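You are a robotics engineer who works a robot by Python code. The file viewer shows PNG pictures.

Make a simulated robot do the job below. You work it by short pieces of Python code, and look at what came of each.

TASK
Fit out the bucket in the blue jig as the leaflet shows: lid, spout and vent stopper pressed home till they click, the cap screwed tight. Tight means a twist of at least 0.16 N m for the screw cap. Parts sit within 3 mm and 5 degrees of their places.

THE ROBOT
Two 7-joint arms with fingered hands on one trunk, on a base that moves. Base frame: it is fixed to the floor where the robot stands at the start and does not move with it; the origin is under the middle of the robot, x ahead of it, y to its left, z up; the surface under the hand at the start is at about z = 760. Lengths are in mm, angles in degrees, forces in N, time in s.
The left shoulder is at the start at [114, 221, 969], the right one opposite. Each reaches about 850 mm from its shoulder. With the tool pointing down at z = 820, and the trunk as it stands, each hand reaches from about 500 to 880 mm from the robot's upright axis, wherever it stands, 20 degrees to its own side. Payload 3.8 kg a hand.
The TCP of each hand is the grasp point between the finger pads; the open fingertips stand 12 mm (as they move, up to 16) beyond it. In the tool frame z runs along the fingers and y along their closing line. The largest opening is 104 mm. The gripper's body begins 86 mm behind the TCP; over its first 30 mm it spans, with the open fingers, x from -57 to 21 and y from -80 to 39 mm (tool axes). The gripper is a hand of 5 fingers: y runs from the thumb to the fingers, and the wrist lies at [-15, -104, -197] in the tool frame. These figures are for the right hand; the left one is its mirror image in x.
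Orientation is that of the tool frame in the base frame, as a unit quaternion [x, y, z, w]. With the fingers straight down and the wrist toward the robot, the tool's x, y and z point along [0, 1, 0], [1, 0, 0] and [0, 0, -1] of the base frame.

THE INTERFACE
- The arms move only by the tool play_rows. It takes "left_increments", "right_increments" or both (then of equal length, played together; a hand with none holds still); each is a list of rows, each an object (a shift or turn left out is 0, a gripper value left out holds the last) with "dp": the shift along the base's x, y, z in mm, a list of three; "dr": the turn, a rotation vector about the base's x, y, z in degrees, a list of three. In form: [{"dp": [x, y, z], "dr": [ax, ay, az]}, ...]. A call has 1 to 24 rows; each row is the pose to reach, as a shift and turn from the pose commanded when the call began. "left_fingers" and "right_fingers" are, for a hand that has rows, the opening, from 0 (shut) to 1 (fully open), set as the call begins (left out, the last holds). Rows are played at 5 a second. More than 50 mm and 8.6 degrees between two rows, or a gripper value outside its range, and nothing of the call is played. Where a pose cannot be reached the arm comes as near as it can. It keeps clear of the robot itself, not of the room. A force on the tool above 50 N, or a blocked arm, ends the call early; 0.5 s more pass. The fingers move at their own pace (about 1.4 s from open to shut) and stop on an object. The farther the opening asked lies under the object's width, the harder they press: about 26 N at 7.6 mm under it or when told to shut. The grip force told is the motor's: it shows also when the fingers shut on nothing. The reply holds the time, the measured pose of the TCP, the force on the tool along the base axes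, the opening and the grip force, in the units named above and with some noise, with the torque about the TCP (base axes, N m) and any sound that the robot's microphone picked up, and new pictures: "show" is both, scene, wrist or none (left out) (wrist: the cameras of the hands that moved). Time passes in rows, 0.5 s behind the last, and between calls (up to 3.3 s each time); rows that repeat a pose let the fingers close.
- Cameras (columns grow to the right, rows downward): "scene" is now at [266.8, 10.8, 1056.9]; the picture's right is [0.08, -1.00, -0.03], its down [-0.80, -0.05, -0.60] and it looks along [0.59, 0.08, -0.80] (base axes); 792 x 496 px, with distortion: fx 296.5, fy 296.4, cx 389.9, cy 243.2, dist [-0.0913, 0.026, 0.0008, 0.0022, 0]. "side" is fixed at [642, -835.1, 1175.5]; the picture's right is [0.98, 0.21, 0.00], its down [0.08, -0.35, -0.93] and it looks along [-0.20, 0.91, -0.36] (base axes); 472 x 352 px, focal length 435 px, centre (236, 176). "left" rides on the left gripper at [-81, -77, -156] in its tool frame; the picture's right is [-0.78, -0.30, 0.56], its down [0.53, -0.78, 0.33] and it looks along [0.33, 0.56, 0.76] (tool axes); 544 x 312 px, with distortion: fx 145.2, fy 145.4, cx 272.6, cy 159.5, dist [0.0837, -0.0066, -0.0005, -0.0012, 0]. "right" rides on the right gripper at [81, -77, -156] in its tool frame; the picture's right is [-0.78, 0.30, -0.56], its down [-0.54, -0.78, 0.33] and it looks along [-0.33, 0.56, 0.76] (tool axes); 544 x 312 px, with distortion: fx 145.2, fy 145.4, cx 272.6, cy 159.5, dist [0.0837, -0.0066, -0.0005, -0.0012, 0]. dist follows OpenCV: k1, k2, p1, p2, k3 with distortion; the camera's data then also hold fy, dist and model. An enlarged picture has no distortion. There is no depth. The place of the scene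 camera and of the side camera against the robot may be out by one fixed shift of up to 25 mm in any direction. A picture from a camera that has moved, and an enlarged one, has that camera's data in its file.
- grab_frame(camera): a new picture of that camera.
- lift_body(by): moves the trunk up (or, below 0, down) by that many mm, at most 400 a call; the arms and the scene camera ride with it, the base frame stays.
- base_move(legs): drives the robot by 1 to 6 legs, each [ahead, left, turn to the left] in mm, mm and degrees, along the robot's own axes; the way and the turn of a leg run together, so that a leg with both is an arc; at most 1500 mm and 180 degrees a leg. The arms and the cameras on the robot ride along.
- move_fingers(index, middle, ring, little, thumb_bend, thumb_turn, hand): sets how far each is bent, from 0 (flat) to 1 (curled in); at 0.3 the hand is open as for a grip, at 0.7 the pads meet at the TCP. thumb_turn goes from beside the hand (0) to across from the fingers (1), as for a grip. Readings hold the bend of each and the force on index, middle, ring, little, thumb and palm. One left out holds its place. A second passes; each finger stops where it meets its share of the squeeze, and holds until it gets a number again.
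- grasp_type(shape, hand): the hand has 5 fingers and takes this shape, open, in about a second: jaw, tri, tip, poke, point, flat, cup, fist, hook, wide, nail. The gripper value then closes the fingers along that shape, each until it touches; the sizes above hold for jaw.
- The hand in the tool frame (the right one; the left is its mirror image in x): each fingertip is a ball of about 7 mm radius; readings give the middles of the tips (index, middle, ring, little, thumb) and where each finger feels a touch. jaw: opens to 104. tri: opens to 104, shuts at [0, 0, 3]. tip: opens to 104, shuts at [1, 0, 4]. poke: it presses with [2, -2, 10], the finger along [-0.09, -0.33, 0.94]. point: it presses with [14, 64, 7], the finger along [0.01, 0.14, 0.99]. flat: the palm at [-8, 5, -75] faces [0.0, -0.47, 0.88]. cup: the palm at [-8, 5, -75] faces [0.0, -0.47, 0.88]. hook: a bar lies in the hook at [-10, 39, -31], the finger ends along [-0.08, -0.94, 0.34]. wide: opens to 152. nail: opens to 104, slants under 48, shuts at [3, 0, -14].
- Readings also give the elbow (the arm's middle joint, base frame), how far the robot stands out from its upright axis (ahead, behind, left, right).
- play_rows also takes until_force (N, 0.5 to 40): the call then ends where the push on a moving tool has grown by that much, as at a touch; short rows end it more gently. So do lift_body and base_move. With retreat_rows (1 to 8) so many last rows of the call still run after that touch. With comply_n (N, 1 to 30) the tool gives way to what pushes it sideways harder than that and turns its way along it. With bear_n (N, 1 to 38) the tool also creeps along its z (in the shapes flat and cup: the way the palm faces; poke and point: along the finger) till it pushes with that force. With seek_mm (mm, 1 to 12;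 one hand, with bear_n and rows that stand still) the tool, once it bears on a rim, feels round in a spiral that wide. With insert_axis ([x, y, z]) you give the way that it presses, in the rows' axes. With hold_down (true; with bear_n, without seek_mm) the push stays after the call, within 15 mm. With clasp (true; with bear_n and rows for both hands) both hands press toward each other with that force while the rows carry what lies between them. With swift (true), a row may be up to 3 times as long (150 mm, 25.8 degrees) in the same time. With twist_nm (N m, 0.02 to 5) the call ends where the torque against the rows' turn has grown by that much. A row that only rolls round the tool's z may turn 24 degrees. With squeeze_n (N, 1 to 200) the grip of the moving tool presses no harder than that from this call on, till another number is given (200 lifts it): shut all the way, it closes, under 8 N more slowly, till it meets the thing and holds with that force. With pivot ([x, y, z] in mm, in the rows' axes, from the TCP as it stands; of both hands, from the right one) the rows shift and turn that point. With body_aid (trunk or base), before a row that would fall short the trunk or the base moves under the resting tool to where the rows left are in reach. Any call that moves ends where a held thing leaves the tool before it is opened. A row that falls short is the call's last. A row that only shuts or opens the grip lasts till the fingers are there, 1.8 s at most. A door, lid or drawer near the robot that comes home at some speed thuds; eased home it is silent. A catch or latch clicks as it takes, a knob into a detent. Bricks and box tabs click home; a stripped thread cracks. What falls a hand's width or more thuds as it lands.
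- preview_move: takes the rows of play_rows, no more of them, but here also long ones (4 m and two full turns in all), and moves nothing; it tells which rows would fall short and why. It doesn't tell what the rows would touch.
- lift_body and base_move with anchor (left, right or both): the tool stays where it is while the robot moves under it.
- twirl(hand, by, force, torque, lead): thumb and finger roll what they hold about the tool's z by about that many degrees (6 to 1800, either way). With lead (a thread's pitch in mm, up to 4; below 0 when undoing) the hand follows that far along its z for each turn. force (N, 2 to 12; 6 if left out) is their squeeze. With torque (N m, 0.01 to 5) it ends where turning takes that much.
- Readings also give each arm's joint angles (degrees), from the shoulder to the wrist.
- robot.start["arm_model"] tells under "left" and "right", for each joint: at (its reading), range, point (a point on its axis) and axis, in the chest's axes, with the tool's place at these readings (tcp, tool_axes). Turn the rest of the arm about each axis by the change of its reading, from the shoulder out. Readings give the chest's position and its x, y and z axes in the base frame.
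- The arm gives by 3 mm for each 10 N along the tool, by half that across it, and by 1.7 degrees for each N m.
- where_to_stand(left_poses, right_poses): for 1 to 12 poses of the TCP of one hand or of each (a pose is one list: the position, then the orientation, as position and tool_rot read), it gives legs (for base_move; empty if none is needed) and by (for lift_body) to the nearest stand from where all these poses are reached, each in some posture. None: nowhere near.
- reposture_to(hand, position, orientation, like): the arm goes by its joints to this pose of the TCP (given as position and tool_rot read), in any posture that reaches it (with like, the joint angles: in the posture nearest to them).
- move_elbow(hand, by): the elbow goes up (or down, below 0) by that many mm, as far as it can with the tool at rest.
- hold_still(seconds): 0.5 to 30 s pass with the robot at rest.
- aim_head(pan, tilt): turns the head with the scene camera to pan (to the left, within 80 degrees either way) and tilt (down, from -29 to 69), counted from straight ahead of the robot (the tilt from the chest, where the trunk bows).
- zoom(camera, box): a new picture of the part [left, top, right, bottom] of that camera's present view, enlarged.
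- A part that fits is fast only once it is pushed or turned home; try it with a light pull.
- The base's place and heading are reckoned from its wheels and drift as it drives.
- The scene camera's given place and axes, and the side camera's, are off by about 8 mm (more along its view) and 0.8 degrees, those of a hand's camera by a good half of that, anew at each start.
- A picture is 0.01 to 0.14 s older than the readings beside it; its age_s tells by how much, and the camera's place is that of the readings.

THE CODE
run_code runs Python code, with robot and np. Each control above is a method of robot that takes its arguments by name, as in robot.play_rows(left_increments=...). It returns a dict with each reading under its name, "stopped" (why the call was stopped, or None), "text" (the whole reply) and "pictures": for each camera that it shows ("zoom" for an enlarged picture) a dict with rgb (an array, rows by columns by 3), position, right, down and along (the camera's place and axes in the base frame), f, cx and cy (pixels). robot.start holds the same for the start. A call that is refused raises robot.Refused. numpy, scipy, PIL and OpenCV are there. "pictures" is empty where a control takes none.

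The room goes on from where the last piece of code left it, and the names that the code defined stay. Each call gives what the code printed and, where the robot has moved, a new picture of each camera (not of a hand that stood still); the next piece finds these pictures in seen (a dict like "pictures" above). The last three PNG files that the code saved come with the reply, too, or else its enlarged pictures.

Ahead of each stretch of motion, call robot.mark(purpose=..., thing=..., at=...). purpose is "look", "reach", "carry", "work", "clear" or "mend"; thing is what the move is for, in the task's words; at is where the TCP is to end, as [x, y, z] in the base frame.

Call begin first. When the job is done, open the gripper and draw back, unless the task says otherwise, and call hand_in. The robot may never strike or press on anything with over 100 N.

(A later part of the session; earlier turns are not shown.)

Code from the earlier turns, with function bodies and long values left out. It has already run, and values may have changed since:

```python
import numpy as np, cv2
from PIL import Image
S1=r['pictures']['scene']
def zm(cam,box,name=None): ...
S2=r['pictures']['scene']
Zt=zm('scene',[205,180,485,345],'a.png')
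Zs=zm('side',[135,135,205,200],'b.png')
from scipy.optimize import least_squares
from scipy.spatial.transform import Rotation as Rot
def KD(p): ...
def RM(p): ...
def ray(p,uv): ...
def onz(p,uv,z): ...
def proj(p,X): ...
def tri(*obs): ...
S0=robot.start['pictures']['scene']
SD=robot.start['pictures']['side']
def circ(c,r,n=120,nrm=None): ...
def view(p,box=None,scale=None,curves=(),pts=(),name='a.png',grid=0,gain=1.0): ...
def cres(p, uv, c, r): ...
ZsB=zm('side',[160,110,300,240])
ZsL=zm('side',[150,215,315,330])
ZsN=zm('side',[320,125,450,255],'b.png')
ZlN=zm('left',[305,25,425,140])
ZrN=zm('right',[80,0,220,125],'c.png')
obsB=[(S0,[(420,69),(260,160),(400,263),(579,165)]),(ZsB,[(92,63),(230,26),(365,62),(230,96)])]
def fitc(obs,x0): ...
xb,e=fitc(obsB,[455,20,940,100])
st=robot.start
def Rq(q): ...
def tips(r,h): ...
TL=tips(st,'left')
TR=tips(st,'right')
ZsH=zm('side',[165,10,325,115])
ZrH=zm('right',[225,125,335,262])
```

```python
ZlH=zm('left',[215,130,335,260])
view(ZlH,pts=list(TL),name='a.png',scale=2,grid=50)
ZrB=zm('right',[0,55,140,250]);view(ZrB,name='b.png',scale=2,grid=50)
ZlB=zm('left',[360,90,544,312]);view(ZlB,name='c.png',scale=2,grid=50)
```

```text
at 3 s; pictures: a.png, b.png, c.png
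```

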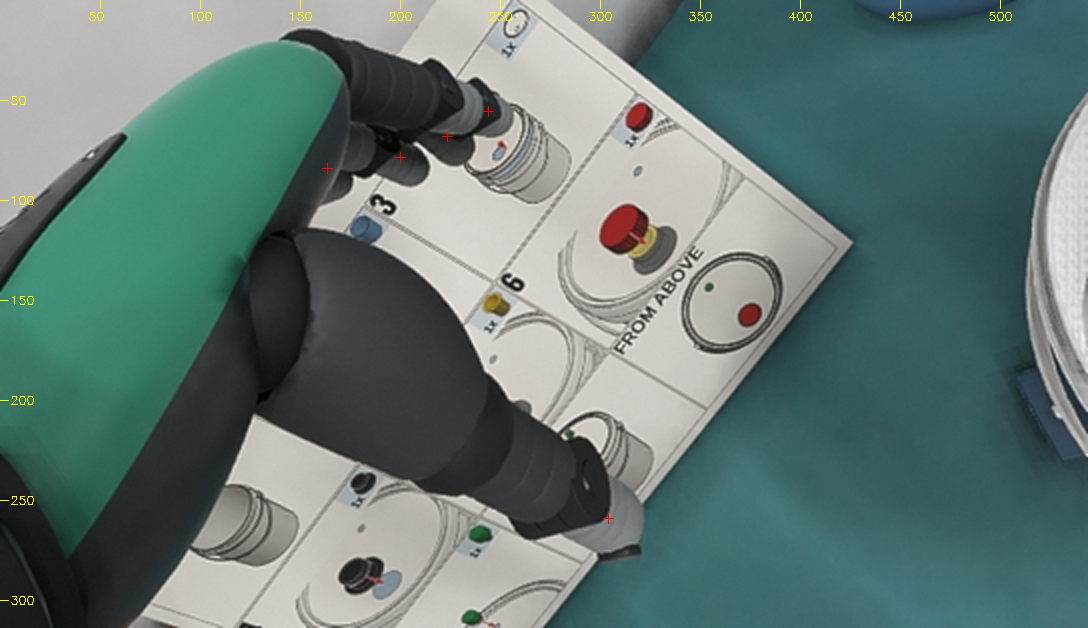

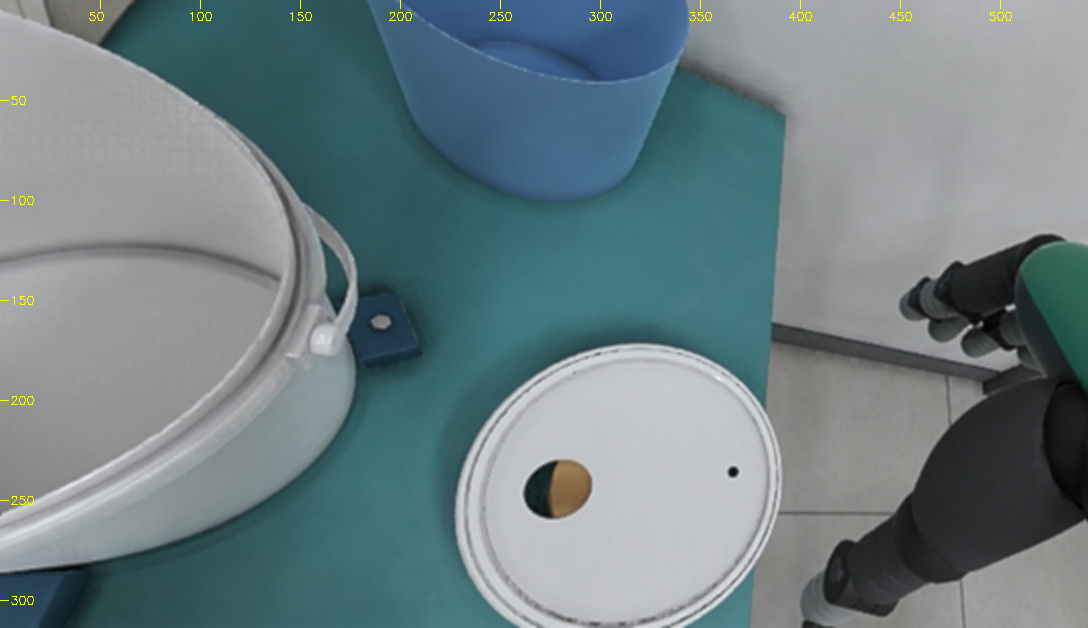

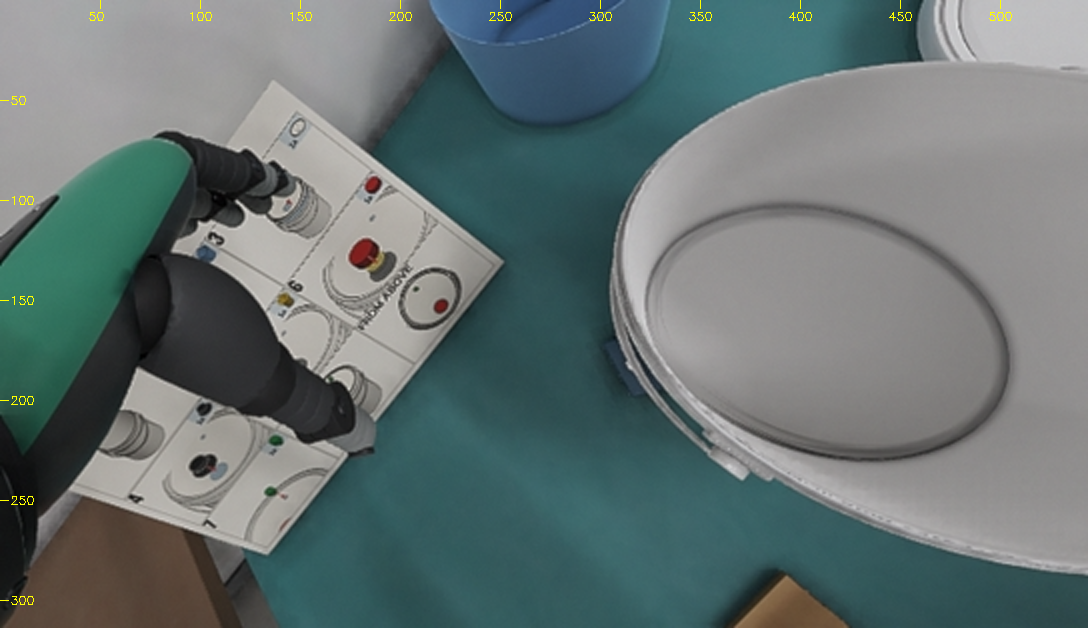

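```python
ZrL=zm('right',[130,155,245,272]);view(ZrL,name='a.png',scale=2,grid=50)
view(ZsL,name='b.png',scale=2,grid=50)
view(S0,[540,140,790,340],name='c.png',scale=4,grid=20)
```

```text
at 3 s; pictures: a.png, b.png, c.png
```

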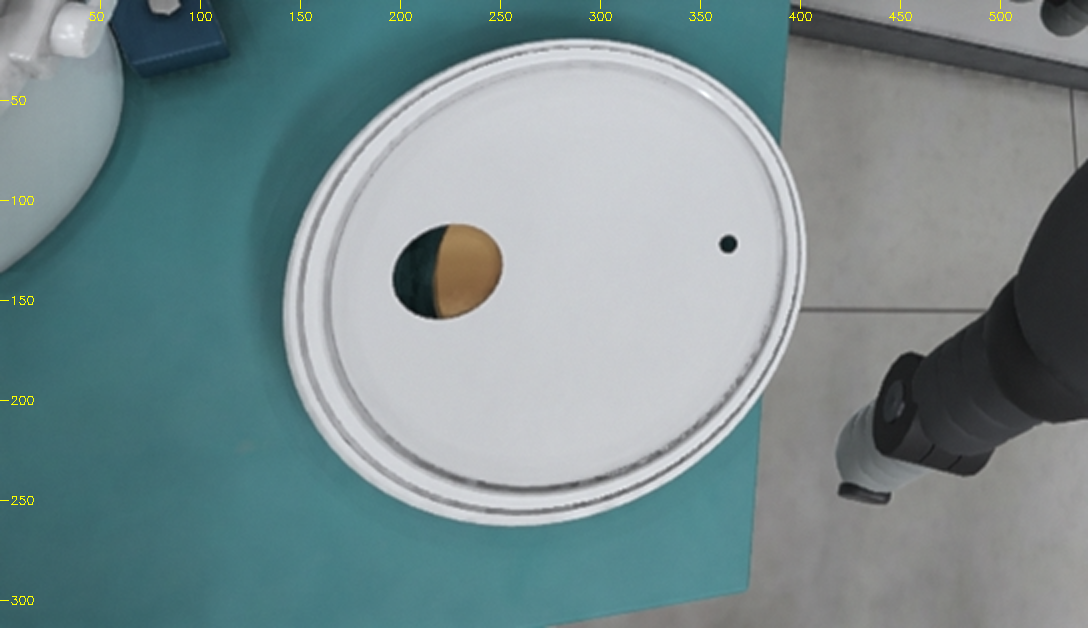

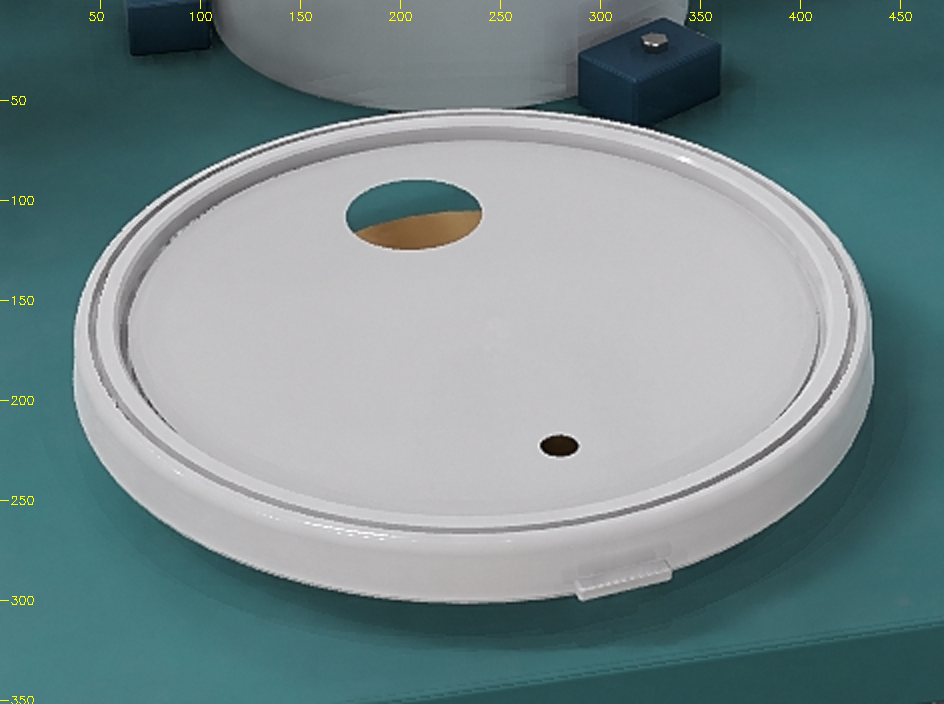

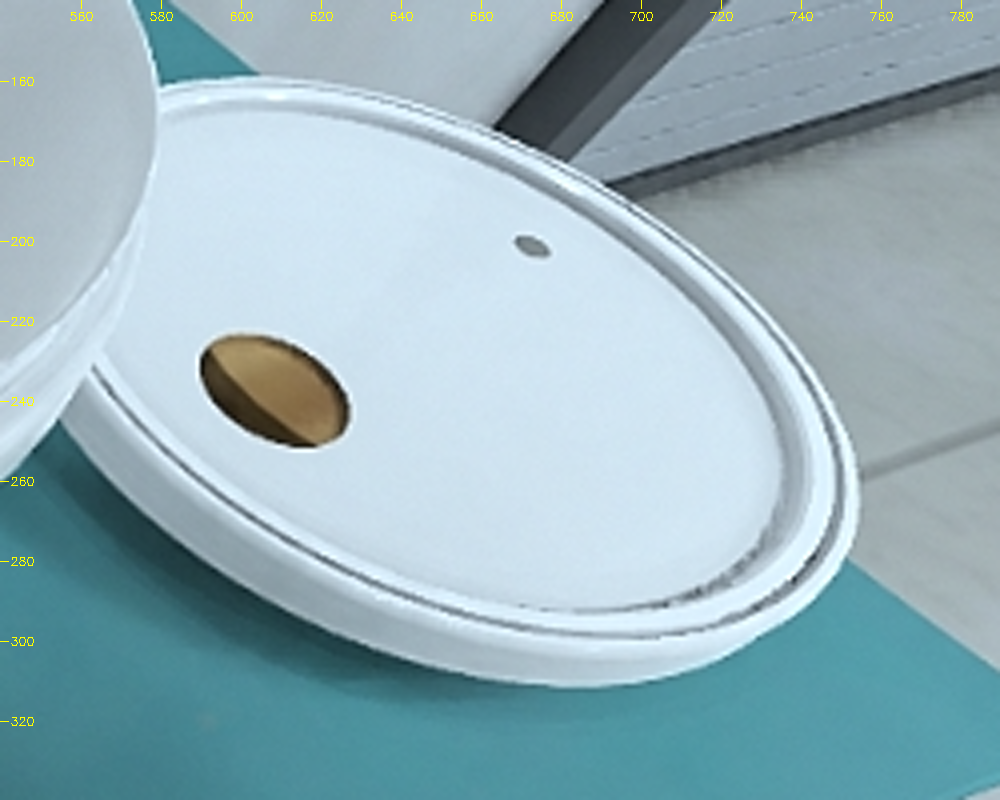

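```python
def fproj(p,X):
    X=np.array(X,float).reshape(-1,3)
    R=p['_R'] if '_R' in p else RM(p)
    C=(X-p['position'])@R.T
    x=C[:,0]/C[:,2];y=C[:,1]/C[:,2]
    if 'dist' in p:
        k1,k2,p1,p2,k3=p['dist'];r2=x*x+y*y;g=1+k1*r2+k2*r2*r2+k3*r2**3
        x,y=x*g+2*p1*x*y+p2*(r2+2*x*x), y*g+p1*(r2+2*y*y)+2*p2*x*y
    return np.c_[p['f']*x+p['cx'],p.get('fy',p['f'])*y+p['cy']]
class BA:
    def __init__(s):
        s.v={};s.prior={};s.obs=[]
    def add(s,name,val,sig=None):
        s.v[name]=np.array(val,float).ravel()
        if sig is not None: s.prior[name]=(s.v[name].copy(),np.ones(len(s.v[name]))*np.array(sig,float))
    def cam(s,p,cam,stand=0,v=None):
        v=v or s.v
        if '_R0' not in p: p['_R0']=RM(p)
        R=p['_R0'];o=v[cam]
        pos=np.array(p['position'],float)+o[:3]@R
        R2=Rot.from_rotvec(np.radians(o[3:])).as_matrix().T@R
        if cam in('scene','side'): pos=pos+v['shift']
        if stand and cam!='side':
            d=v['stand%d'%stand];Rz=Rot.from_euler('z',d[2],degrees=True).as_matrix()
            c=np.array([400,0,0.]);pos=Rz@(pos-c)+c+[d[0],d[1],0];R2=R2@Rz.T
        q=dict(p);q.pop('_R0',None);q['position']=pos;q['_R']=R2;q['right'],q['down'],q['along']=R2
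        return q
    def pt(s,p,cam,X,uv,sig=1.,stand=0,tag=None):
        s.obs.append(('p',p,cam,stand,X,np.array(uv,float).reshape(-1,2),sig,tag or str(X)))
    def ci(s,p,cam,F,uv,sig=1.,stand=0,tag=None):
        s.obs.append(('c',p,cam,stand,F,np.array(uv,float).reshape(-1,2),sig,tag or str(F)))
    def one(s,o,v):
        k,p,cam,stand,X,uv,sig,tag=o
        q=s.cam(p,cam,stand,v)
        X=v[X] if isinstance(X,str) else X(v) if callable(X) else np.array(X,float)
        if k=='p': return (fproj(q,X)-uv).ravel()
        N=360
        P=circ(X[:3],X[3],N,X[4:7] if len(X)>4 else None)
        C=fproj(q,P);ok=((P-q['position'])@q['along'])>20;C[~ok]=1e6
        A=C;B=np.roll(C,-1,0);T=B-A;L=np.linalg.norm(T,axis=1)+1e-9;T=T/L[:,None]
        e=uv[:,None]-A[None];t=np.clip((e*T).sum(2),0,L);d=np.linalg.norm(e-t[...,None]*T,axis=2);i=d.argmin(1);j=np.arange(len(uv))
        e=e[j,i];return np.sign(e[:,0]*T[i,1]-e[:,1]*T[i,0])*d[j,i]
    def solve(s,free=None,verbose=True):
        names=list(free or s.v);idx={};n=0
        for k in names: idx[k]=slice(n,n+len(s.v[k]));n+=len(s.v[k])
        def un(x):
            v=dict(s.v);v.update({k:x[i] for k,i in idx.items()});return v
        def f(x):
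            v=un(x)
            return np.concatenate([s.one(o,v)/o[6] for o in s.obs]+[(v[k]-m)/sg for k,(m,sg) in s.prior.items()])
        x0=np.concatenate([s.v[k] for k in names])
        def jac(x):
            f0=f(x);J=np.zeros((len(f0),len(x)))
            for i in range(len(x)):
                y=x.copy();y[i]+=1e-3;J[:,i]=(f(y)-f0)/1e-3
            return J
        r=least_squares(f,x0,jac,loss='soft_l1',f_scale=2.,max_nfev=25,x_scale='jac')
        s.v=un(r.x);cov=np.linalg.pinv(r.jac.T@r.jac);s.sd={k:np.sqrt(np.diag(cov)[i]) for k,i in idx.items()}
        if verbose:
            for k in names: print(k,np.round(s.v[k],2).tolist(),'+-',np.round(s.sd[k],1).tolist())
            for o in s.obs:
                e=s.one(o,s.v)
                if np.abs(e).max()>2.5*o[6]: print('  res',o[2],o[7][:30],e)
            print('cost',r.cost)
B=BA()
B.add('scene',[0]*6,[5,5,8,.6,.6,.6]);B.add('side',[0]*6,[5,5,8,.6,.6,.6]);B.add('left',[0]*6,[3,3,4,.35,.35,.35]);B.add('right',[0]*6,[3,3,4,.35,.35,.35]);B.add('shift',[0,0,0],12)
h2=lambda L:[((a+.5)/2-.5,(b+.5)/2-.5) for a,b in L]
for X,uv in [(TR[4],(51.5,252.6)),(TR[2],(307.5,270)),(TR[3],(299.6,226)),(TL[0],(404.8,146))]: B.pt(ZsH,'side',X,uv,2.5,tag='tip')
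for X,uv in zip(TL,[(480.5,60.5),(465.7,65.5),(450.8,63.7),(433.7,47.5),(410.3,82.3)]): B.pt(S1,'scene',X,uv,1.2,tag='tip')
for X,uv in zip(TR[[0,1,2,4]],[(265.8,60),(286,75),(308.3,85.8),(203.5,263.3)]): B.pt(ZrH,'right',X,uv,2.5,tag='tip')
for X,uv in zip(TL[[0,1,2,4]],h2([(493,117),(452,146),(409,167),(612,521)])): B.pt(ZlH,'left',X,uv,2.5,tag='tip')
B.add('bolt1',[340,-31,784]);B.pt(S2,'scene','bolt1',(667,304));B.pt(S0,'scene','bolt1',(454,362));B.pt(ZsB,'side','bolt1',(94,259))
B.add('bolt2',[520,-60,784]);B.pt(ZsL,'side','bolt2',h2([(655,39)]));B.pt(ZrB,'right','bolt2',h2([(381,322)]))
B.add('bolt3',[450,120,784]);B.pt(S1,'scene','bolt3',(541,380));B.pt(S2,'scene','bolt3',(546,126))
B.add('vent',[550,-310,797]);B.pt(ZsL,'side','vent',h2([(559,445)]),.7);B.pt(ZrL,'right','vent',h2([(728,244)]),.7);B.pt(S0,'scene','vent',(672.6,200.9),.5)
B.add('hole',[487,-205,797,21])
B.ci(ZsL,'side','hole',h2([(346,216),(414,180),(482,213),(412,250)]),.7);B.ci(ZrL,'right','hole',h2([(393,279),(456,224),(502,264),(440,319)]),.7)
B.ci(S0,'scene','hole',[(589.4,232),(602,223),(627,242),(615,251.3)],.5)
B.add('groove',[515,-255,803,103])
B.ci(ZsL,'side','groove',h2([(92,325),(480,114),(853,315),(460,531)]),1);B.ci(ZrL,'right','groove',h2([(298,305),(520,511),(578,47),(798,245)]),1)
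B.add('leafc',[600,150,765]);B.pt(ZlH,'left','leafc',h2([(853,242)]));B.pt(S1,'scene','leafc',(535.5,304));
B.add('leaft',[700,200,1000]);B.pt(ZlB,'left','leaft',h2([(273,80)]));B.pt(S1,'scene','leaft',(522.5,95));B.pt(SD,'side','leaft',(364,80))
B.add('trayc',[314,122,772]);B.pt(ZlB,'left','trayc',h2([(785,573)]));B.pt(Zt,'scene','trayc',(757,178),1.5);B.pt(S0,'scene','trayc',(285.5,379))
B.add('trayd',[232,88,772]);B.pt(Zt,'scene','trayd',(709,434),1.5);B.pt(Zs,'side','trayd',(141,281),1.5)
B.add('tabc',[413,-415,760]);B.pt(ZrL,'right','tabc',h2([(748,589)]));B.pt(SD,'side','tabc',(135,344.5))
B.add('rim',[441,12,943,102.6])
B.ci(S0,'scene','rim',[(420,69),(259.3,165),(420,263),(579,170),(300,98.5),(520,91.5)],1.);B.ci(ZsB,'side','rim',[(92,63),(230,26),(365,62),(230,96)],1.)
B.ci(ZlB,'left','rim',h2([(940,62),(800,82),(700,130),(1050,565),(900,530)]),1.);B.ci(ZrB,'right','rim',h2([(100,48),(200,104),(100,465),(200,397)]),1.)
B.add('lin',[780,-60,935,98])
B.ci(ZsN,'side','lin',[(96,60),(225,29),(386,80),(265,111)],1);B.ci(ZrN,'right','lin',[(134,50),(198,8),(411,156),(338,200),(240,173)],1.);B.ci(ZlN,'left','lin',[(136,168),(320,24),(387,75),(200,214)],1.)
B.ci(S0,'scene','lin',[(367.5,24),(437,2),(507,24),(440,43.5)],.7)
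B.add('linb',[780,-60,760,88]);B.ci(ZsN,'side','linb',[(235,334),(140,312),(310,322)],1.5);B.ci(ZrN,'right','linb',[(308,294),(240,271),(350,283)],1.5);B.ci(ZlN,'left','linb',[(245,293),(300,280),(205,280)],1.5)
B.solve()
```

```text
scene [-0.53, -0.78, -2.15, 0.39, 0.15, -0.02] +- [1.7, 2.3, 1.9, 0.2, 0.2, 0.1]
side [-1.93, -3.17, -4.44, 0.01, 0.33, 0.51] +- [2.1, 3.0, 2.7, 0.1, 0.1, 0.2]
left [-2.03, -2.33, -4.75, 0.09, 0.36, 0.43] +- [1.2, 1.1, 1.4, 0.2, 0.2, 0.1]
right [3.23, 2.9, 2.89, 0.14, -0.18, -0.05] +- [1.1, 1.0, 1.1, 0.2, 0.2, 0.1]
shift [14.0, 4.08, -1.22] +- [1.3, 1.8, 2.8]
bolt1 [355.48, -27.28, 786.11] +- [1.1, 1.1, 1.5]
bolt2 [547.39, -50.47, 786.85] +- [1.2, 1.7, 1.6]
bolt3 [473.24, 127.59, 785.4] +- [6.0, 1.7, 6.9]
vent [560.47, -309.68, 799.65] +- [1.0, 1.2, 1.2]
hole [497.36, -204.77, 799.28, 20.19] +- [0.9, 1.0, 1.1, 0.2]
groove [525.44, -251.28, 804.04, 104.63] +- [1.0, 1.2, 1.2, 0.4]
leafc [600.3, 168.97, 766.03] +- [2.7, 1.4, 4.4]
leaft [737.04, 226.91, 1024.78] +- [2.4, 1.4, 1.4]
trayc [331.89, 127.33, 769.63] +- [1.2, 1.1, 2.9]
trayd [248.69, 92.98, 772.87] +- [1.2, 1.2, 1.9]
tabc [424.19, -408.3, 760.54] +- [1.4, 1.7, 2.0]
rim [457.96, 16.59, 945.02, 103.79] +- [0.8, 0.8, 0.7, 0.3]
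lin [769.22, -3.82, 929.84, 95.93] +- [1.2, 0.9, 0.9, 0.4]
linb [770.22, -3.32, 763.22, 83.84] +- [1.8, 1.5, 2.1, 1.5]
cost 21.70818779624294
at 3 s; pictures: none, as the robot has not moved
```

```python
C=lambda p,cam,stand=0:B.cam(p,cam,stand)
eR=tri((C(ZsB,'side'),(260,133)),(C(ZrB,'right'),(162.5,169.5)));print('earR',eR)
print('earL',tri((C(S0,'scene'),(251,200)),(C(S2,'scene'),(558,28)),(C(S1,'scene'),(530,340)),(C(ZlB,'left'),(363,233))))
bc=np.array([458.3,16.8])
print(np.degrees(np.arctan2(*(eR[0][:2]-bc)[::-1])))
for nme,a,b in [('cap',(618,283),(218,208)),('strainer',(342,222),(206,121)),('spout',(155,190),(202,76))]:
    print(nme,tri((C(Zt,'scene'),a),(C(Zs,'side'),b)))
def ori(head,tilt=0,roll=0):
    # fingers down, tool y toward heading; tilt about tool x, roll about tool y
    R0_=Rot.from_matrix(np.array([[0,1,0],[1,0,0],[0,0,-1.]]).T)
    return Rot.from_euler('z',head,degrees=True)*R0_*Rot.from_euler('xy',[tilt,roll],degrees=True)
def pose(p,R): return [float(x) for x in p]+[float(x) for x in R.as_quat()]
def wts(L=None,R=None):
    kw={}
    if L: kw['left_poses']=L
    if R: kw['right_poses']=R
    r=robot.where_to_stand(**kw);print(r['text'][:400]);return r
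Rl=[pose((770,-100,915),ori(90)),pose((770,-100,1115),ori(90)),pose((458,-79,1115),ori(90)),pose((458,-79,950),ori(90))]
Ll=[pose((770,92,915),ori(-90)),pose((770,92,1115),ori(-90)),pose((458,113,1115),ori(-90)),pose((458,113,950),ori(-90))]
wts(Ll,Rl)
Rlid=[pose((478,-172,795),ori(121)),pose((478,-172,990),ori(121)),pose((543,53,990),ori(23)),pose((543,53,940),ori(23))]
wts(None,Rlid)
wts(Ll,Rl+Rlid)
Lp=[pose((197,305,795),ori(23)),pose((230,228,795),ori(23)),pose((268,139,785),ori(23)),pose((508,38,965),ori(0)),pose((395,-10,965),ori(0))]
wts(Lp,None)
```

```text
earR (array([502.7, -89.5, 921.5]), array([0.8, 0.8]))
earL (array([412.7, 123.9, 922.3]), array([0.9, 1.7, 0.4, 0.7]))
-67.35188666139369
cap (array([269.6, 139.7, 792.5]), array([0.3, 0.3]))
strainer (array([231.9, 228. , 804.3]), array([0.1, 0.1]))
spout (array([200.1, 304.6, 802.3]), array([0.7, 0.7]))
legs: None
by: None
legs: []
by: 0.0
legs: None
by: None
legs: []
by: 300.0
at 3 s; pictures: scene, side
```

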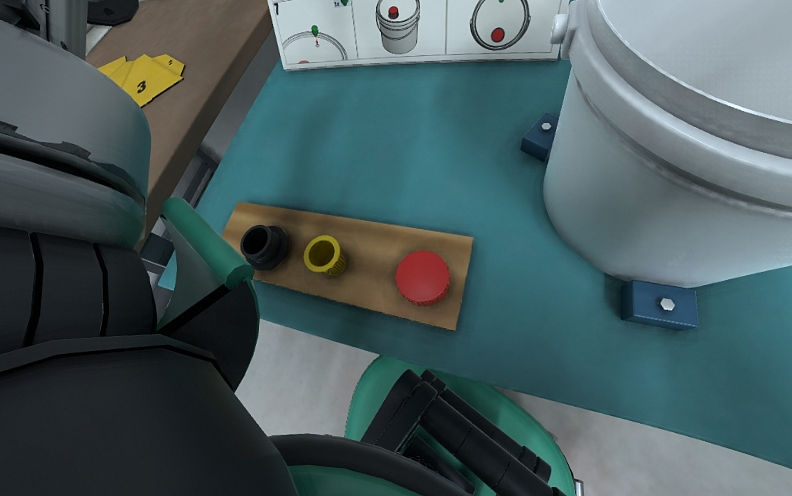

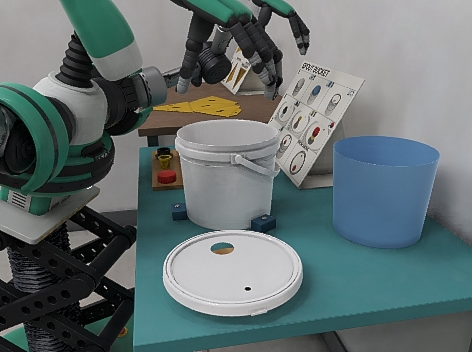

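```python
AM=st['arm_model']
def fk(h,q,full=False):
    m=AM[h];R=np.eye(3);t=np.zeros(3);pts=[];axs=[]
    for i in range(7):
        p=np.array(m['point'][i]);a=np.array(m['axis'][i]);a=a/np.linalg.norm(a)
        pts.append(R@p+t);axs.append(R@a)
        th=np.radians(q[i]-m['at'][i]);K=np.array([[0,-a[2],a[1]],[a[2],0,-a[0]],[-a[1],a[0],0]])
        Ri=np.eye(3)+np.sin(th)*K+(1-np.cos(th))*K@K
        t=t+R@(p-Ri@p);R=R@Ri
    P=R@np.array(m['tcp'])+t;T=R@np.array(m['tool_axes']).T
    return (P,T,np.array(pts),np.array(axs)) if full else (P,T)
def chest(r): return np.array(r['chest position']),np.array(r['chest axes']).T
def ik(h,p,R,ch,q0,it=60,margin=3):
    c,A=ch;pc=A.T@(np.array(p)-c);Rc=A.T@R.as_matrix();q=np.array(q0,float);rg=np.array(AM[h]['range'])
    lo=rg[:,0]+margin;hi=rg[:,1]-margin;q=np.clip(q,lo,hi)
    for k in range(it):
        P,T,pts,axs=fk(h,q,True)
        e=np.r_[pc-P,200*Rot.from_matrix(Rc@T.T).as_rotvec()]
        if np.linalg.norm(e)<.3: break
        J=np.r_[np.cross(axs,P-pts).T,200*axs.T];w=np.ones(7)
        for _ in range(3):
            Jw=J*w;dq=Jw.T@np.linalg.solve(Jw@Jw.T+100*np.eye(6),e);dq=np.degrees(dq)
            bad=((q>=hi-1e-6)&(dq>0))|((q<=lo+1e-6)&(dq<0))
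            if not bad.any(): break
            w[bad]=0
        q=np.clip(q+dq*min(1,15/max(np.abs(dq).max(),1e-9)),lo,hi)
    P,T,pts,axs=fk(h,q,True)
    return q,np.linalg.norm(e),A@pts[3]+c
print(fk('left',st['left_joint angles'])[0])
def linposes(c,z,ang,tilt,r=95):
    out={}
    for h,s in(('right',1),('left',-1)):
        hd=s*ang
        p=np.array([c[0]-r*np.cos(np.radians(hd)),c[1]-r*np.sin(np.radians(hd)),z])
        out[h]=(p,ori(hd,0,-s*tilt))
    return out
o=linposes((770,-4),915,90,30);print(o['right'][1].apply([0,0,1]),o['left'][1].apply([0,0,1]))
for ang,tilt in[(60,0),(70,15),(80,20),(90,30)]:
    seq=[linposes(c,z,ang,tilt) for c,z in[((770,-4),960),((770,-4),915),((710,0),1115),((458,17),1115),((458,17),950)]]
    print(ang,tilt)
    for sl in (slice(0,2),slice(2,5),slice(0,5)):
        r=robot.where_to_stand(left_poses=[pose(*s['left']) for s in seq[sl]],right_poses=[pose(*s['right']) for s in seq[sl]]);print('  ',r['legs'],r['by'])
```

```text
[385.2 227.3 265.4]
[ 0.5 -0.  -0.9] [ 0.5  0.  -0.9]
60 0
   [[150.0, -75.0, 0.0]] 0.0
   [[75.0, 0.0, 0.0]] 0.0
   [[75.0, 0.0, 0.0]] 0.0
70 15
   [[150.0, -75.0, 0.0]] 0.0
   [[75.0, -150.0, 0.0]] 100.0
   [[75.0, -150.0, 0.0]] 100.0
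80 20
   [[150.0, -75.0, 0.0]] 0.0
   [[75.0, 0.0, 0.0]] 0.0
   [[75.0, 0.0, 0.0]] 0.0
90 30
   [[150.0, -75.0, 0.0]] 0.0
   [[75.0, -75.0, 0.0]] 0.0
   [[75.0, -75.0, 0.0]] 0.0
at 3 s; pictures: scene, side
```

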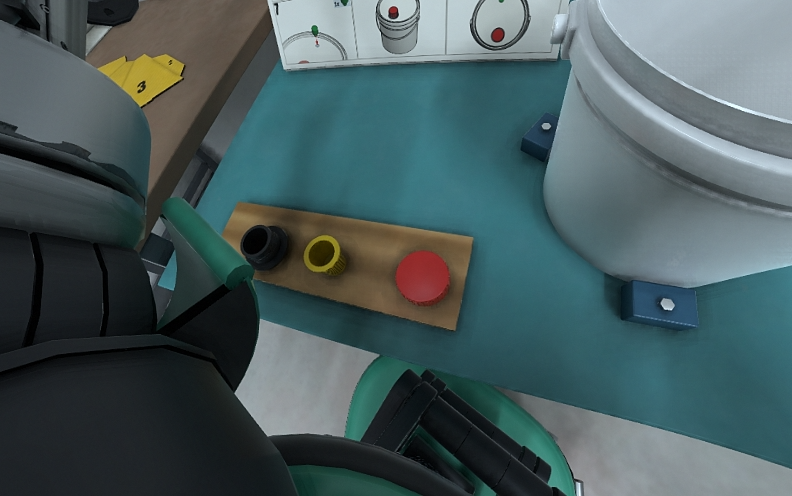

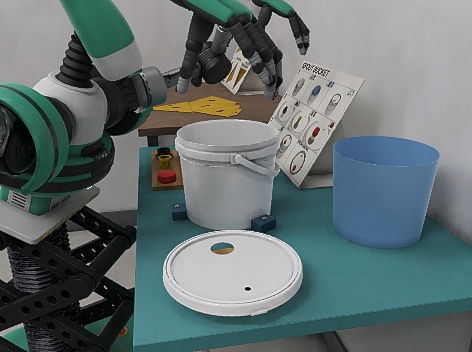

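```python
CH0=chest(st);Q0={h:np.array(st[h+'_joint angles']) for h in('left','right')}
def chain(h,poses,ch,q):
    out=[]
    for p,R in poses:
        q,e,el=ik(h,p,R,ch,q);out.append((q,e,el))
    return out
for ang,tilt in[(45,0),(50,10),(60,0),(60,20),(70,25),(90,40)]:
    seq=[linposes(c,z,ang,tilt) for c,z in[((770,-4),960),((770,-4),915),((710,0),1115),((580,10),1115),((458,17),1115),((458,17),950)]]
    print(ang,tilt)
    for h in('left','right'):
        o=chain(h,[s[h] for s in seq],CH0,Q0[h])
        print('  ',h,[round(x[1],1) for x in o],'j4',[round(x[0][3]) for x in o],'j6',[round(x[0][5]) for x in o])
def rows_to(r,h,poses):
    p0=np.array(r[h+'_position']);R0=Rq(r[h+'_tool_rot'])
    return [{'dp':[float(x) for x in np.array(p)-p0],'dr':[float(x) for x in np.degrees((R*R0.inv()).as_rotvec())]} for p,R in poses]
seq=[linposes(c,z,60,20) for c,z in[((770,-4),960),((770,-4),915),((710,0),1115),((580,10),1115),((458,17),1115),((458,17),950)]]
r=robot.preview_move(left_increments=rows_to(st,'left',[s['left'] for s in seq]),right_increments=rows_to(st,'right',[s['right'] for s in seq]));print(r['text'])
```

```text
45 0
   left [np.float64(0.0), np.float64(0.0), np.float64(0.3), np.float64(0.0), np.float64(0.0), np.float64(0.0)] j4 [62, 67, 53, 89, 109, 137] j6 [-84, -81, -98, -106, -111, -96]
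   right [np.float64(50.7), np.float64(39.6), np.float64(61.5), np.float64(0.0), np.float64(0.0), np.float64(0.0)] j4 [72, 74, 70, 88, 108, 136] j6 [-67, -65, -78, -87, -89, -73]
50 10
   left [np.float64(0.1), np.float64(0.0), np.float64(0.3), np.float64(0.0), np.float64(0.0), np.float64(0.0)] j4 [66, 71, 57, 91, 111, 139] j6 [-82, -79, -97, -106, -112, -97]
   right [np.float64(38.5), np.float64(29.7), np.float64(64.1), np.float64(0.0), np.float64(0.0), np.float64(0.0)] j4 [78, 80, 72, 90, 109, 137] j6 [-68, -66, -70, -78, -81, -64]
60 0
   left [np.float64(0.0), np.float64(0.1), np.float64(0.2), np.float64(0.0), np.float64(0.1), np.float64(0.0)] j4 [41, 49, 29, 80, 104, 131] j6 [-87, -84, -100, -106, -109, -92]
   right [np.float64(63.4), np.float64(54.4), np.float64(76.1), np.float64(0.0), np.float64(0.0), np.float64(0.0)] j4 [64, 66, 62, 80, 103, 130] j6 [-66, -64, -77, -86, -85, -67]
60 20
   left [np.float64(0.0), np.float64(0.0), np.float64(0.2), np.float64(0.0), np.float64(0.0), np.float64(0.0)] j4 [68, 73, 60, 93, 113, 140] j6 [-79, -75, -94, -102, -109, -94]
   right [np.float64(38.0), np.float64(27.5), np.float64(56.8), np.float64(0.0), np.float64(0.0), np.float64(0.0)] j4 [76, 78, 72, 93, 111, 138] j6 [-65, -63, -68, -75, -79, -62]
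70 25
   left [np.float64(0.0), np.float64(0.0), np.float64(0.2), np.float64(0.0), np.float64(0.0), np.float64(0.0)] j4 [65, 70, 58, 93, 113, 140] j6 [-76, -72, -91, -98, -104, -87]
   right [np.float64(27.7), np.float64(26.9), np.float64(45.4), np.float64(0.0), np.float64(0.0), np.float64(0.0)] j4 [73, 75, 72, 92, 111, 138] j6 [-56, -51, -63, -70, -73, -56]
90 40
   left [np.float64(0.0), np.float64(0.0), np.float64(0.2), np.float64(0.0), np.float64(0.0), np.float64(0.3)] j4 [62, 66, 58, 94, 115, 140] j6 [-68, -65, -83, -87, -91, -69]
   right [np.float64(27.3), np.float64(17.2), np.float64(30.3), np.float64(0.1), np.float64(0.0), np.float64(0.0)] j4 [67, 69, 67, 94, 115, 140] j6 [-48, -44, -60, -63, -65, -48]
right hand would fall short: row 1, 2, 3, 4 (row 1: joint 2 at its end (1 is at the shoulder); short by 27.0 mm and 5.0 degrees; another posture of the arm reaches the last pose; with body_aid the robot looks for a place from which the rows are in reach)
left fingertips at the last pose, as now bent (base frame): [[434.0, 46.0, 946.0], [449.0, 54.0, 951.0], [462.0, 60.0, 960.0], [467.0, 66.0, 983.0], [380.0, 150.0, 949.0]]
right fingertips at the last pose, as now bent (base frame): [[436.0, -12.0, 946.0], [451.0, -20.0, 951.0], [463.0, -27.0, 960.0], [469.0, -32.0, 983.0], [382.0, -116.0, 949.0]]
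at 3 s; pictures: scene, side
```

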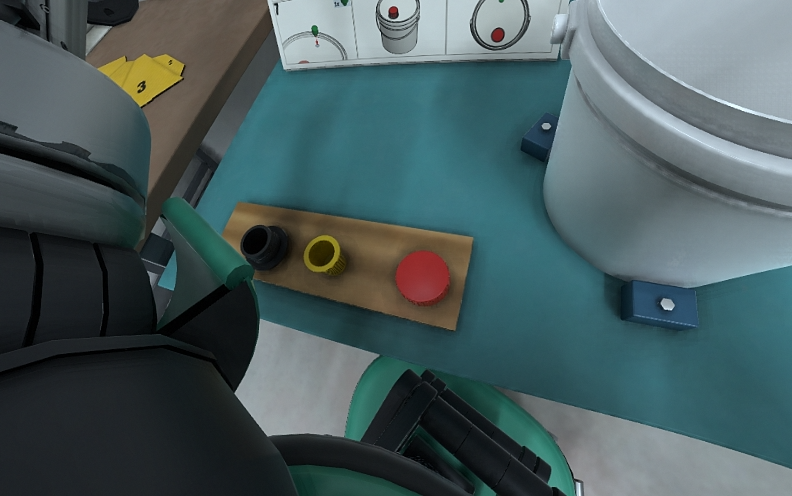

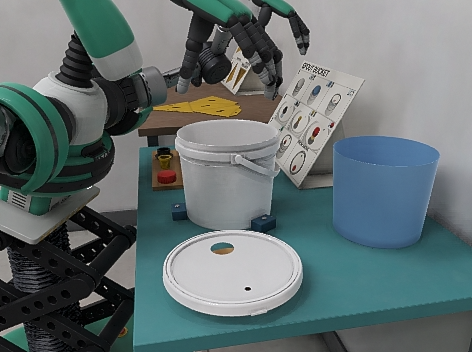

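```python
rng=np.random.default_rng(0)
def margin(h,q):
    rg=np.array(AM[h]['range']);return np.min(np.minimum(q-rg[:,0],rg[:,1]-q))
def sols(h,p,R,ch,n=12):
    rg=np.array(AM[h]['range']);out=[]
    for i in range(n):
        q0=np.array([rng.uniform(0,130),rng.uniform(0,70),rng.uniform(-90,30),rng.uniform(40,120),rng.uniform(-120,120),rng.uniform(-90,90),rng.uniform(-120,120)])
        q,e,el=ik(h,p,R,ch,q0,it=40)
        if e<1: out.append((margin(h,q),q,el))
    out.sort(key=lambda x:-x[0]);return out
for zc in(1150,1220,1300):
    ch=(np.array([4,0,zc]),np.eye(3));print('chest z',zc)
    tests=[('lin pick',*linposes((770,-4),915,60,20)['left']),('lin place',*linposes((458,17),950,60,20)['left']),('lin high',*linposes((458,17),1115,60,20)['left']),
      ('spout',(200,305,795),ori(23)),('spout-30',(200,305,795),ori(-30)),('cap',(270,140,785),ori(0)),('cap-60',(270,140,785),ori(-60)),('place',(508,38,965),ori(-20))]
    for nme,p,R in tests:
        s=sols('left',p,R,ch)
        print('  ',nme,(round(s[0][0]),s[0][1].round(),s[0][2].round()) if s else None)
```

```text
chest z 1150
   lin pick (42, array([ 84.,  19., -87.,  50.,  89., -46., -37.]), array([ 328.,  286., 1123.]))
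   lin place (5, array([  15.,   14.,  -16.,  139.,   29., -105.,  -29.]), array([146., 283., 882.]))
   lin high (14, array([ 71.,  45., -38., 130.,  76., -96.,   6.]), array([ 258.,  416., 1101.]))
   spout None
   spout-30 None
   cap None
   cap-60 None
   place (32, array([ 69.,  37., -65., 112.,  51., -82.,  48.]), array([ 281.,  375., 1072.]))
chest z 1220
   lin pick (39, array([ 80.,  16., -92.,  44.,  93., -39., -42.]), array([ 328.,  272., 1167.]))
   lin place (7, array([ 21.,  47., -37., 137.,  38., -75.,  -7.]), array([ 142.,  423., 1031.]))
   lin high (8, array([  44.,   32.,  -25.,  136.,   55., -105.,   -4.]), array([ 239.,  366., 1056.]))
   spout None
   spout-30 (7, array([-53.,  -3.,  34., 137.,  57., -68., -61.]), array([-176.,  225., 1026.]))
   cap (5, array([  53.,   60., -116.,  139.,   -7.,  -78.,  104.]), array([ 171.,  460., 1107.]))
   cap-60 (11, array([  3.,  73., -53., 133.,  40., -34.,   1.]), array([  67.,  493., 1112.]))
   place (32, array([ 67.,  39., -75., 112.,  45., -73.,  52.]), array([ 272.,  383., 1132.]))
chest z 1300
   lin pick (24, array([  75.,    6., -104.,   26.,  117.,  -31.,  -59.]), array([ 325.,  224., 1217.]))
   lin place (14, array([ 30.,  56., -60., 130.,  30., -56.,   4.]), array([ 149.,  449., 1149.]))
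   lin high (5, array([ 50.,  57., -49., 139.,  56., -76.,   5.]), array([ 195.,  452., 1201.]))
   spout (14, array([-21.,  80., -58., 130., -27., -64., 122.]), array([  31.,  504., 1223.]))
   spout-30 (21, array([  6.,  92., -83., 123., -58., -23., 115.]), array([  49.,  514., 1281.]))
   cap (20, array([  4.,  55., -72., 124., -19., -66.,  88.]), array([  68.,  443., 1109.]))
   cap-60 (26, array([-34.,   8.,  -1., 118.,  39., -65., -64.]), array([ -92.,  262., 1043.]))
   place (37, array([ 41.,  32., -57., 107.,  28., -73.,  40.]), array([ 227.,  354., 1113.]))
at 3 s; pictures: none, as the robot has not moved
```

```python
robot.mark(purpose="reach", thing="liner", at=[722,-86,915])
r=robot.lift_body(by=270,anchor='both');print(r['text']);cur=r
```

```text
time_s: 7.3
left_position: [533.4, 228.4, 1086.6]
left_tool_rot: [0.707, 0.707, -0.001, -0.001]
left_force: [-0.1, 0.3, 0.7]
left_ft_torque: [-0.01, 0.01, -0.04]
left_gripper_width: 103.8
left_grip_force: 0.1
left_shape: jaw
left_bend: [0.3, 0.3, 0.3, 0.3, 0.3, 0.97]
left_finger forces: [0.1, 0.0, 0.1, 0.0, 0.0, 0.1]
left_fingertips: [[-5.0, 57.6, 3.1], [11.9, 59.8, 3.8], [28.5, 60.9, -0.6], [42.0, 57.8, -19.5], [-0.5, -58.7, 2.0]]
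left_joint angles: [76.2, 59.9, -69.2, 108.9, 57.5, -74.0, 48.8]
left_elbow: [187.8, 457.9, 1234.5]
right_position: [529.5, -291.1, 1083.7]
right_tool_rot: [0.707, 0.707, -0.001, 0.0]
right_force: [-0.3, -0.3, 0.9]
right_ft_torque: [0.02, 0.0, -0.01]
right_gripper_width: 103.8
right_grip_force: 0.0
right_shape: jaw
right_bend: [0.3, 0.3, 0.3, 0.3, 0.3, 0.97]
right_finger forces: [0.0, 0.0, 0.1, 0.1, 0.0, 0.0]
right_fingertips: [[6.2, 58.3, 3.2], [-10.9, 58.1, 4.1], [-28.0, 59.3, 0.8], [-43.5, 57.2, -19.7], [-0.2, -58.8, 2.0]]
right_joint angles: [-33.5, 128.9, 22.9, 108.0, 83.9, -36.3, 53.1]
right_elbow: [152.5, -441.6, 1414.6]
trunk travel left (down, up): [-345.0, 111.0]
robot x, y, heading: [4.0, 1.4, -0.2]
stands out: [610.0, 316.0, 534.0, 521.0]
chest position: [-19.9, -0.1, 1272.3]
chest axes: [[0.9994, 0.0, -0.0355], [0.0, 1.0, 0.0], [0.0355, 0.0, 0.9994]]
head pan, tilt: [40.1, 50.1]
at 7 s; pictures: scene, side
```

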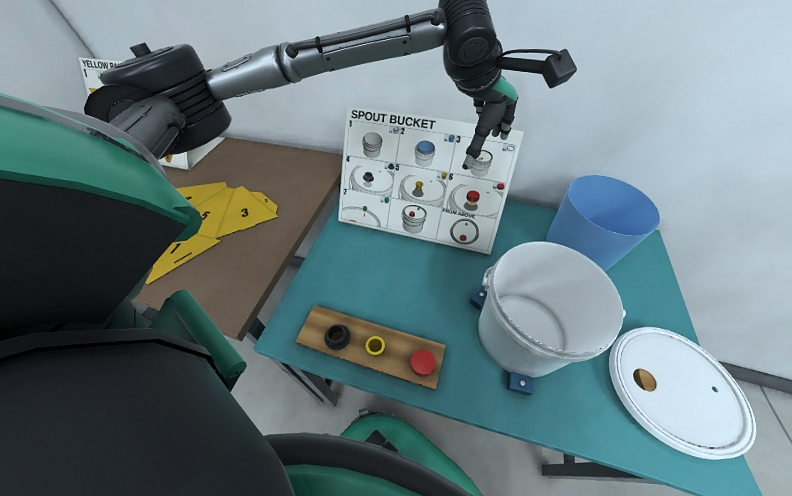

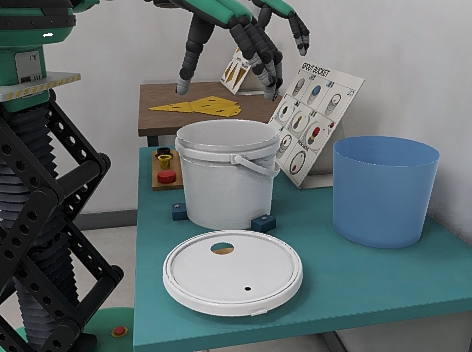

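```python
S3=seen['scene']
Z3t=zm('scene',[280,290,460,400],'a.png')
zm('scene',[480,160,700,300],'b.png')
zm('scene',[230,330,600,496],'c.png')
```

```text
at 7 s; pictures: a.png, b.png, c.png
```

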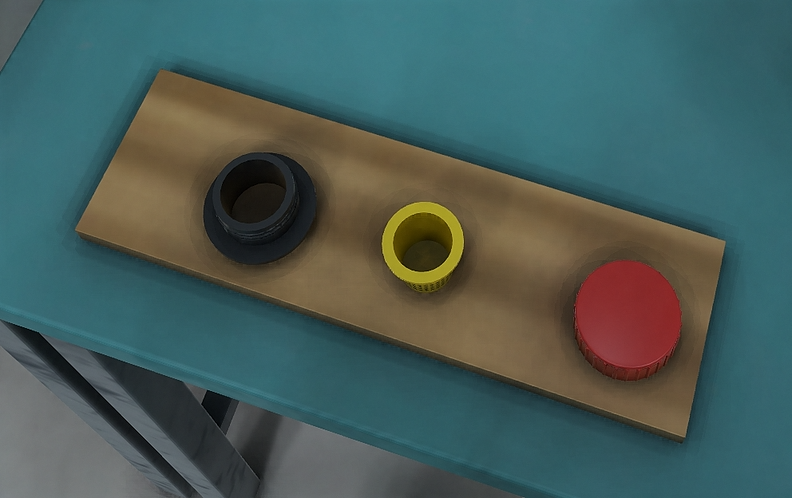

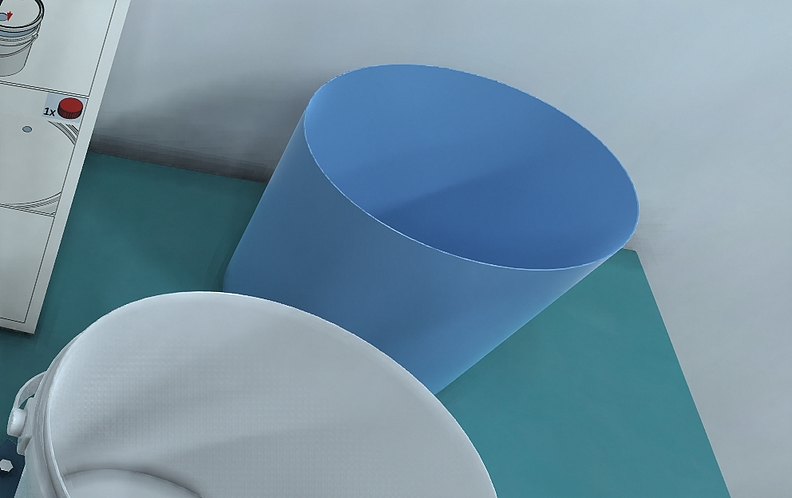

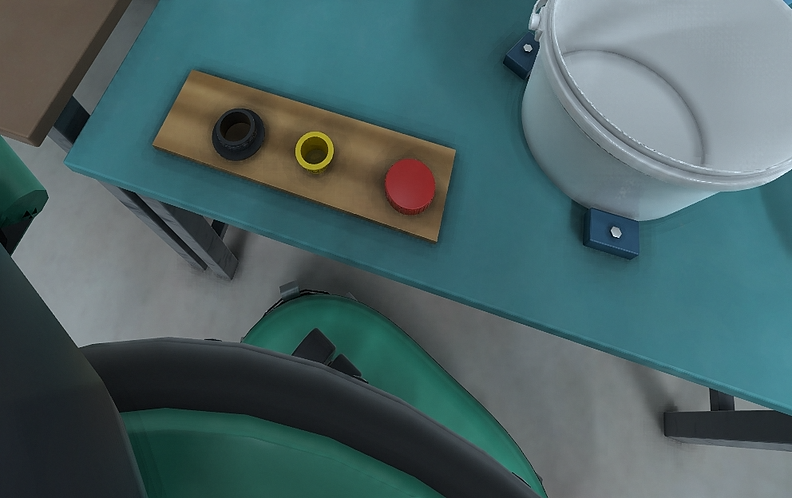

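```python
zm('scene',[120,120,350,350],'a.png')
zm('side',[130,70,290,150],'b.png')
CH=chest(cur);print(CH)
QL=np.array(cur['left_joint angles'])
for ang,tilt in[(45,0),(45,15),(50,20),(60,20),(60,30),(70,35)]:
    seq=[linposes(c,z,ang,tilt) for c,z in[((770,-4),960),((770,-4),912),((765,0),1000),((710,0),1115),((580,10),1115),((458,17),1115),((458,17),950)]]
    print(ang,tilt)
    for h in('left','right'):
        o=chain(h,[s[h] for s in seq],CH,QL)
        print('  ',h,[float(round(x[1],1)) for x in o],'j4',[round(x[0][3]) for x in o],'j6',[round(x[0][5]) for x in o],'j2',[round(x[0][1]) for x in o])
```

```text
(array([ -19.9,   -0.1, 1272.3]), array([[ 1.,  0.,  0.],
       [ 0.,  1.,  0.],
       [-0.,  0.,  1.]]))
45 0
   left [13.2, 25.1, 0.3, 0.0, 0.0, 0.0, 0.2] j4 [22, 22, 12, 60, 102, 130, 126] j6 [-50, -45, -55, -63, -63, -64, -48] j2 [4, 4, 0, 24, 46, 61, 59]
   right [12.4, 24.5, 0.3, 0.0, 0.0, 0.0, 0.2] j4 [21, 21, 12, 60, 101, 129, 124] j6 [-51, -46, -55, -63, -63, -66, -51] j2 [4, 5, 0, 24, 43, 54, 53]
45 15
   left [0.2, 0.1, 0.1, 0.3, 0.0, 0.0, 0.1] j4 [39, 28, 47, 73, 110, 136, 131] j6 [-45, -39, -49, -63, -69, -76, -62] j2 [9, 4, 14, 26, 44, 56, 55]
   right [0.2, 0.1, 0.1, 0.3, 0.0, 0.0, 0.3] j4 [40, 30, 47, 73, 108, 134, 129] j6 [-45, -39, -49, -63, -70, -79, -65] j2 [11, 6, 14, 26, 41, 48, 48]
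50 20
   left [0.0, 0.1, 0.1, 0.2, 0.0, 0.0, 0.0] j4 [40, 30, 48, 74, 110, 137, 131] j6 [-42, -37, -46, -60, -67, -74, -60] j2 [11, 5, 15, 27, 45, 57, 56]
   right [0.0, 0.0, 0.1, 0.2, 0.0, 0.0, 0.2] j4 [41, 31, 48, 74, 109, 134, 129] j6 [-42, -37, -46, -60, -68, -77, -64] j2 [12, 7, 15, 27, 42, 49, 48]
60 20
   left [0.1, 14.1, 0.2, 0.0, 0.0, 0.0, 0.1] j4 [19, 20, 35, 67, 106, 134, 128] j6 [-44, -38, -46, -56, -58, -63, -48] j2 [2, 3, 11, 27, 48, 62, 59]
   right [0.3, 13.0, 0.2, 0.0, 0.0, 0.0, 0.2] j4 [22, 20, 35, 67, 105, 132, 127] j6 [-44, -39, -46, -56, -59, -65, -52] j2 [4, 3, 11, 27, 45, 54, 53]
60 30
   left [0.1, 0.0, 0.1, 0.2, 0.0, 0.0, 0.0] j4 [43, 33, 51, 76, 112, 139, 132] j6 [-35, -30, -39, -53, -60, -67, -55] j2 [13, 8, 18, 30, 48, 61, 58]
   right [0.2, 0.0, 0.0, 0.2, 0.0, 0.0, 0.0] j4 [44, 34, 51, 76, 111, 137, 130] j6 [-35, -30, -39, -53, -61, -71, -59] j2 [14, 10, 18, 30, 45, 52, 50]
70 35
   left [0.1, 0.1, 0.0, 0.0, 0.0, 0.0, 0.0] j4 [36, 20, 45, 74, 111, 138, 130] j6 [-33, -30, -35, -45, -50, -56, -44] j2 [12, 3, 17, 32, 51, 65, 61]
   right [0.1, 0.1, 0.0, 0.0, 0.0, 0.0, 0.0] j4 [37, 22, 45, 74, 110, 136, 128] j6 [-33, -30, -35, -45, -51, -60, -49] j2 [13, 5, 17, 32, 48, 57, 54]
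at 7 s; pictures: a.png, b.png
```

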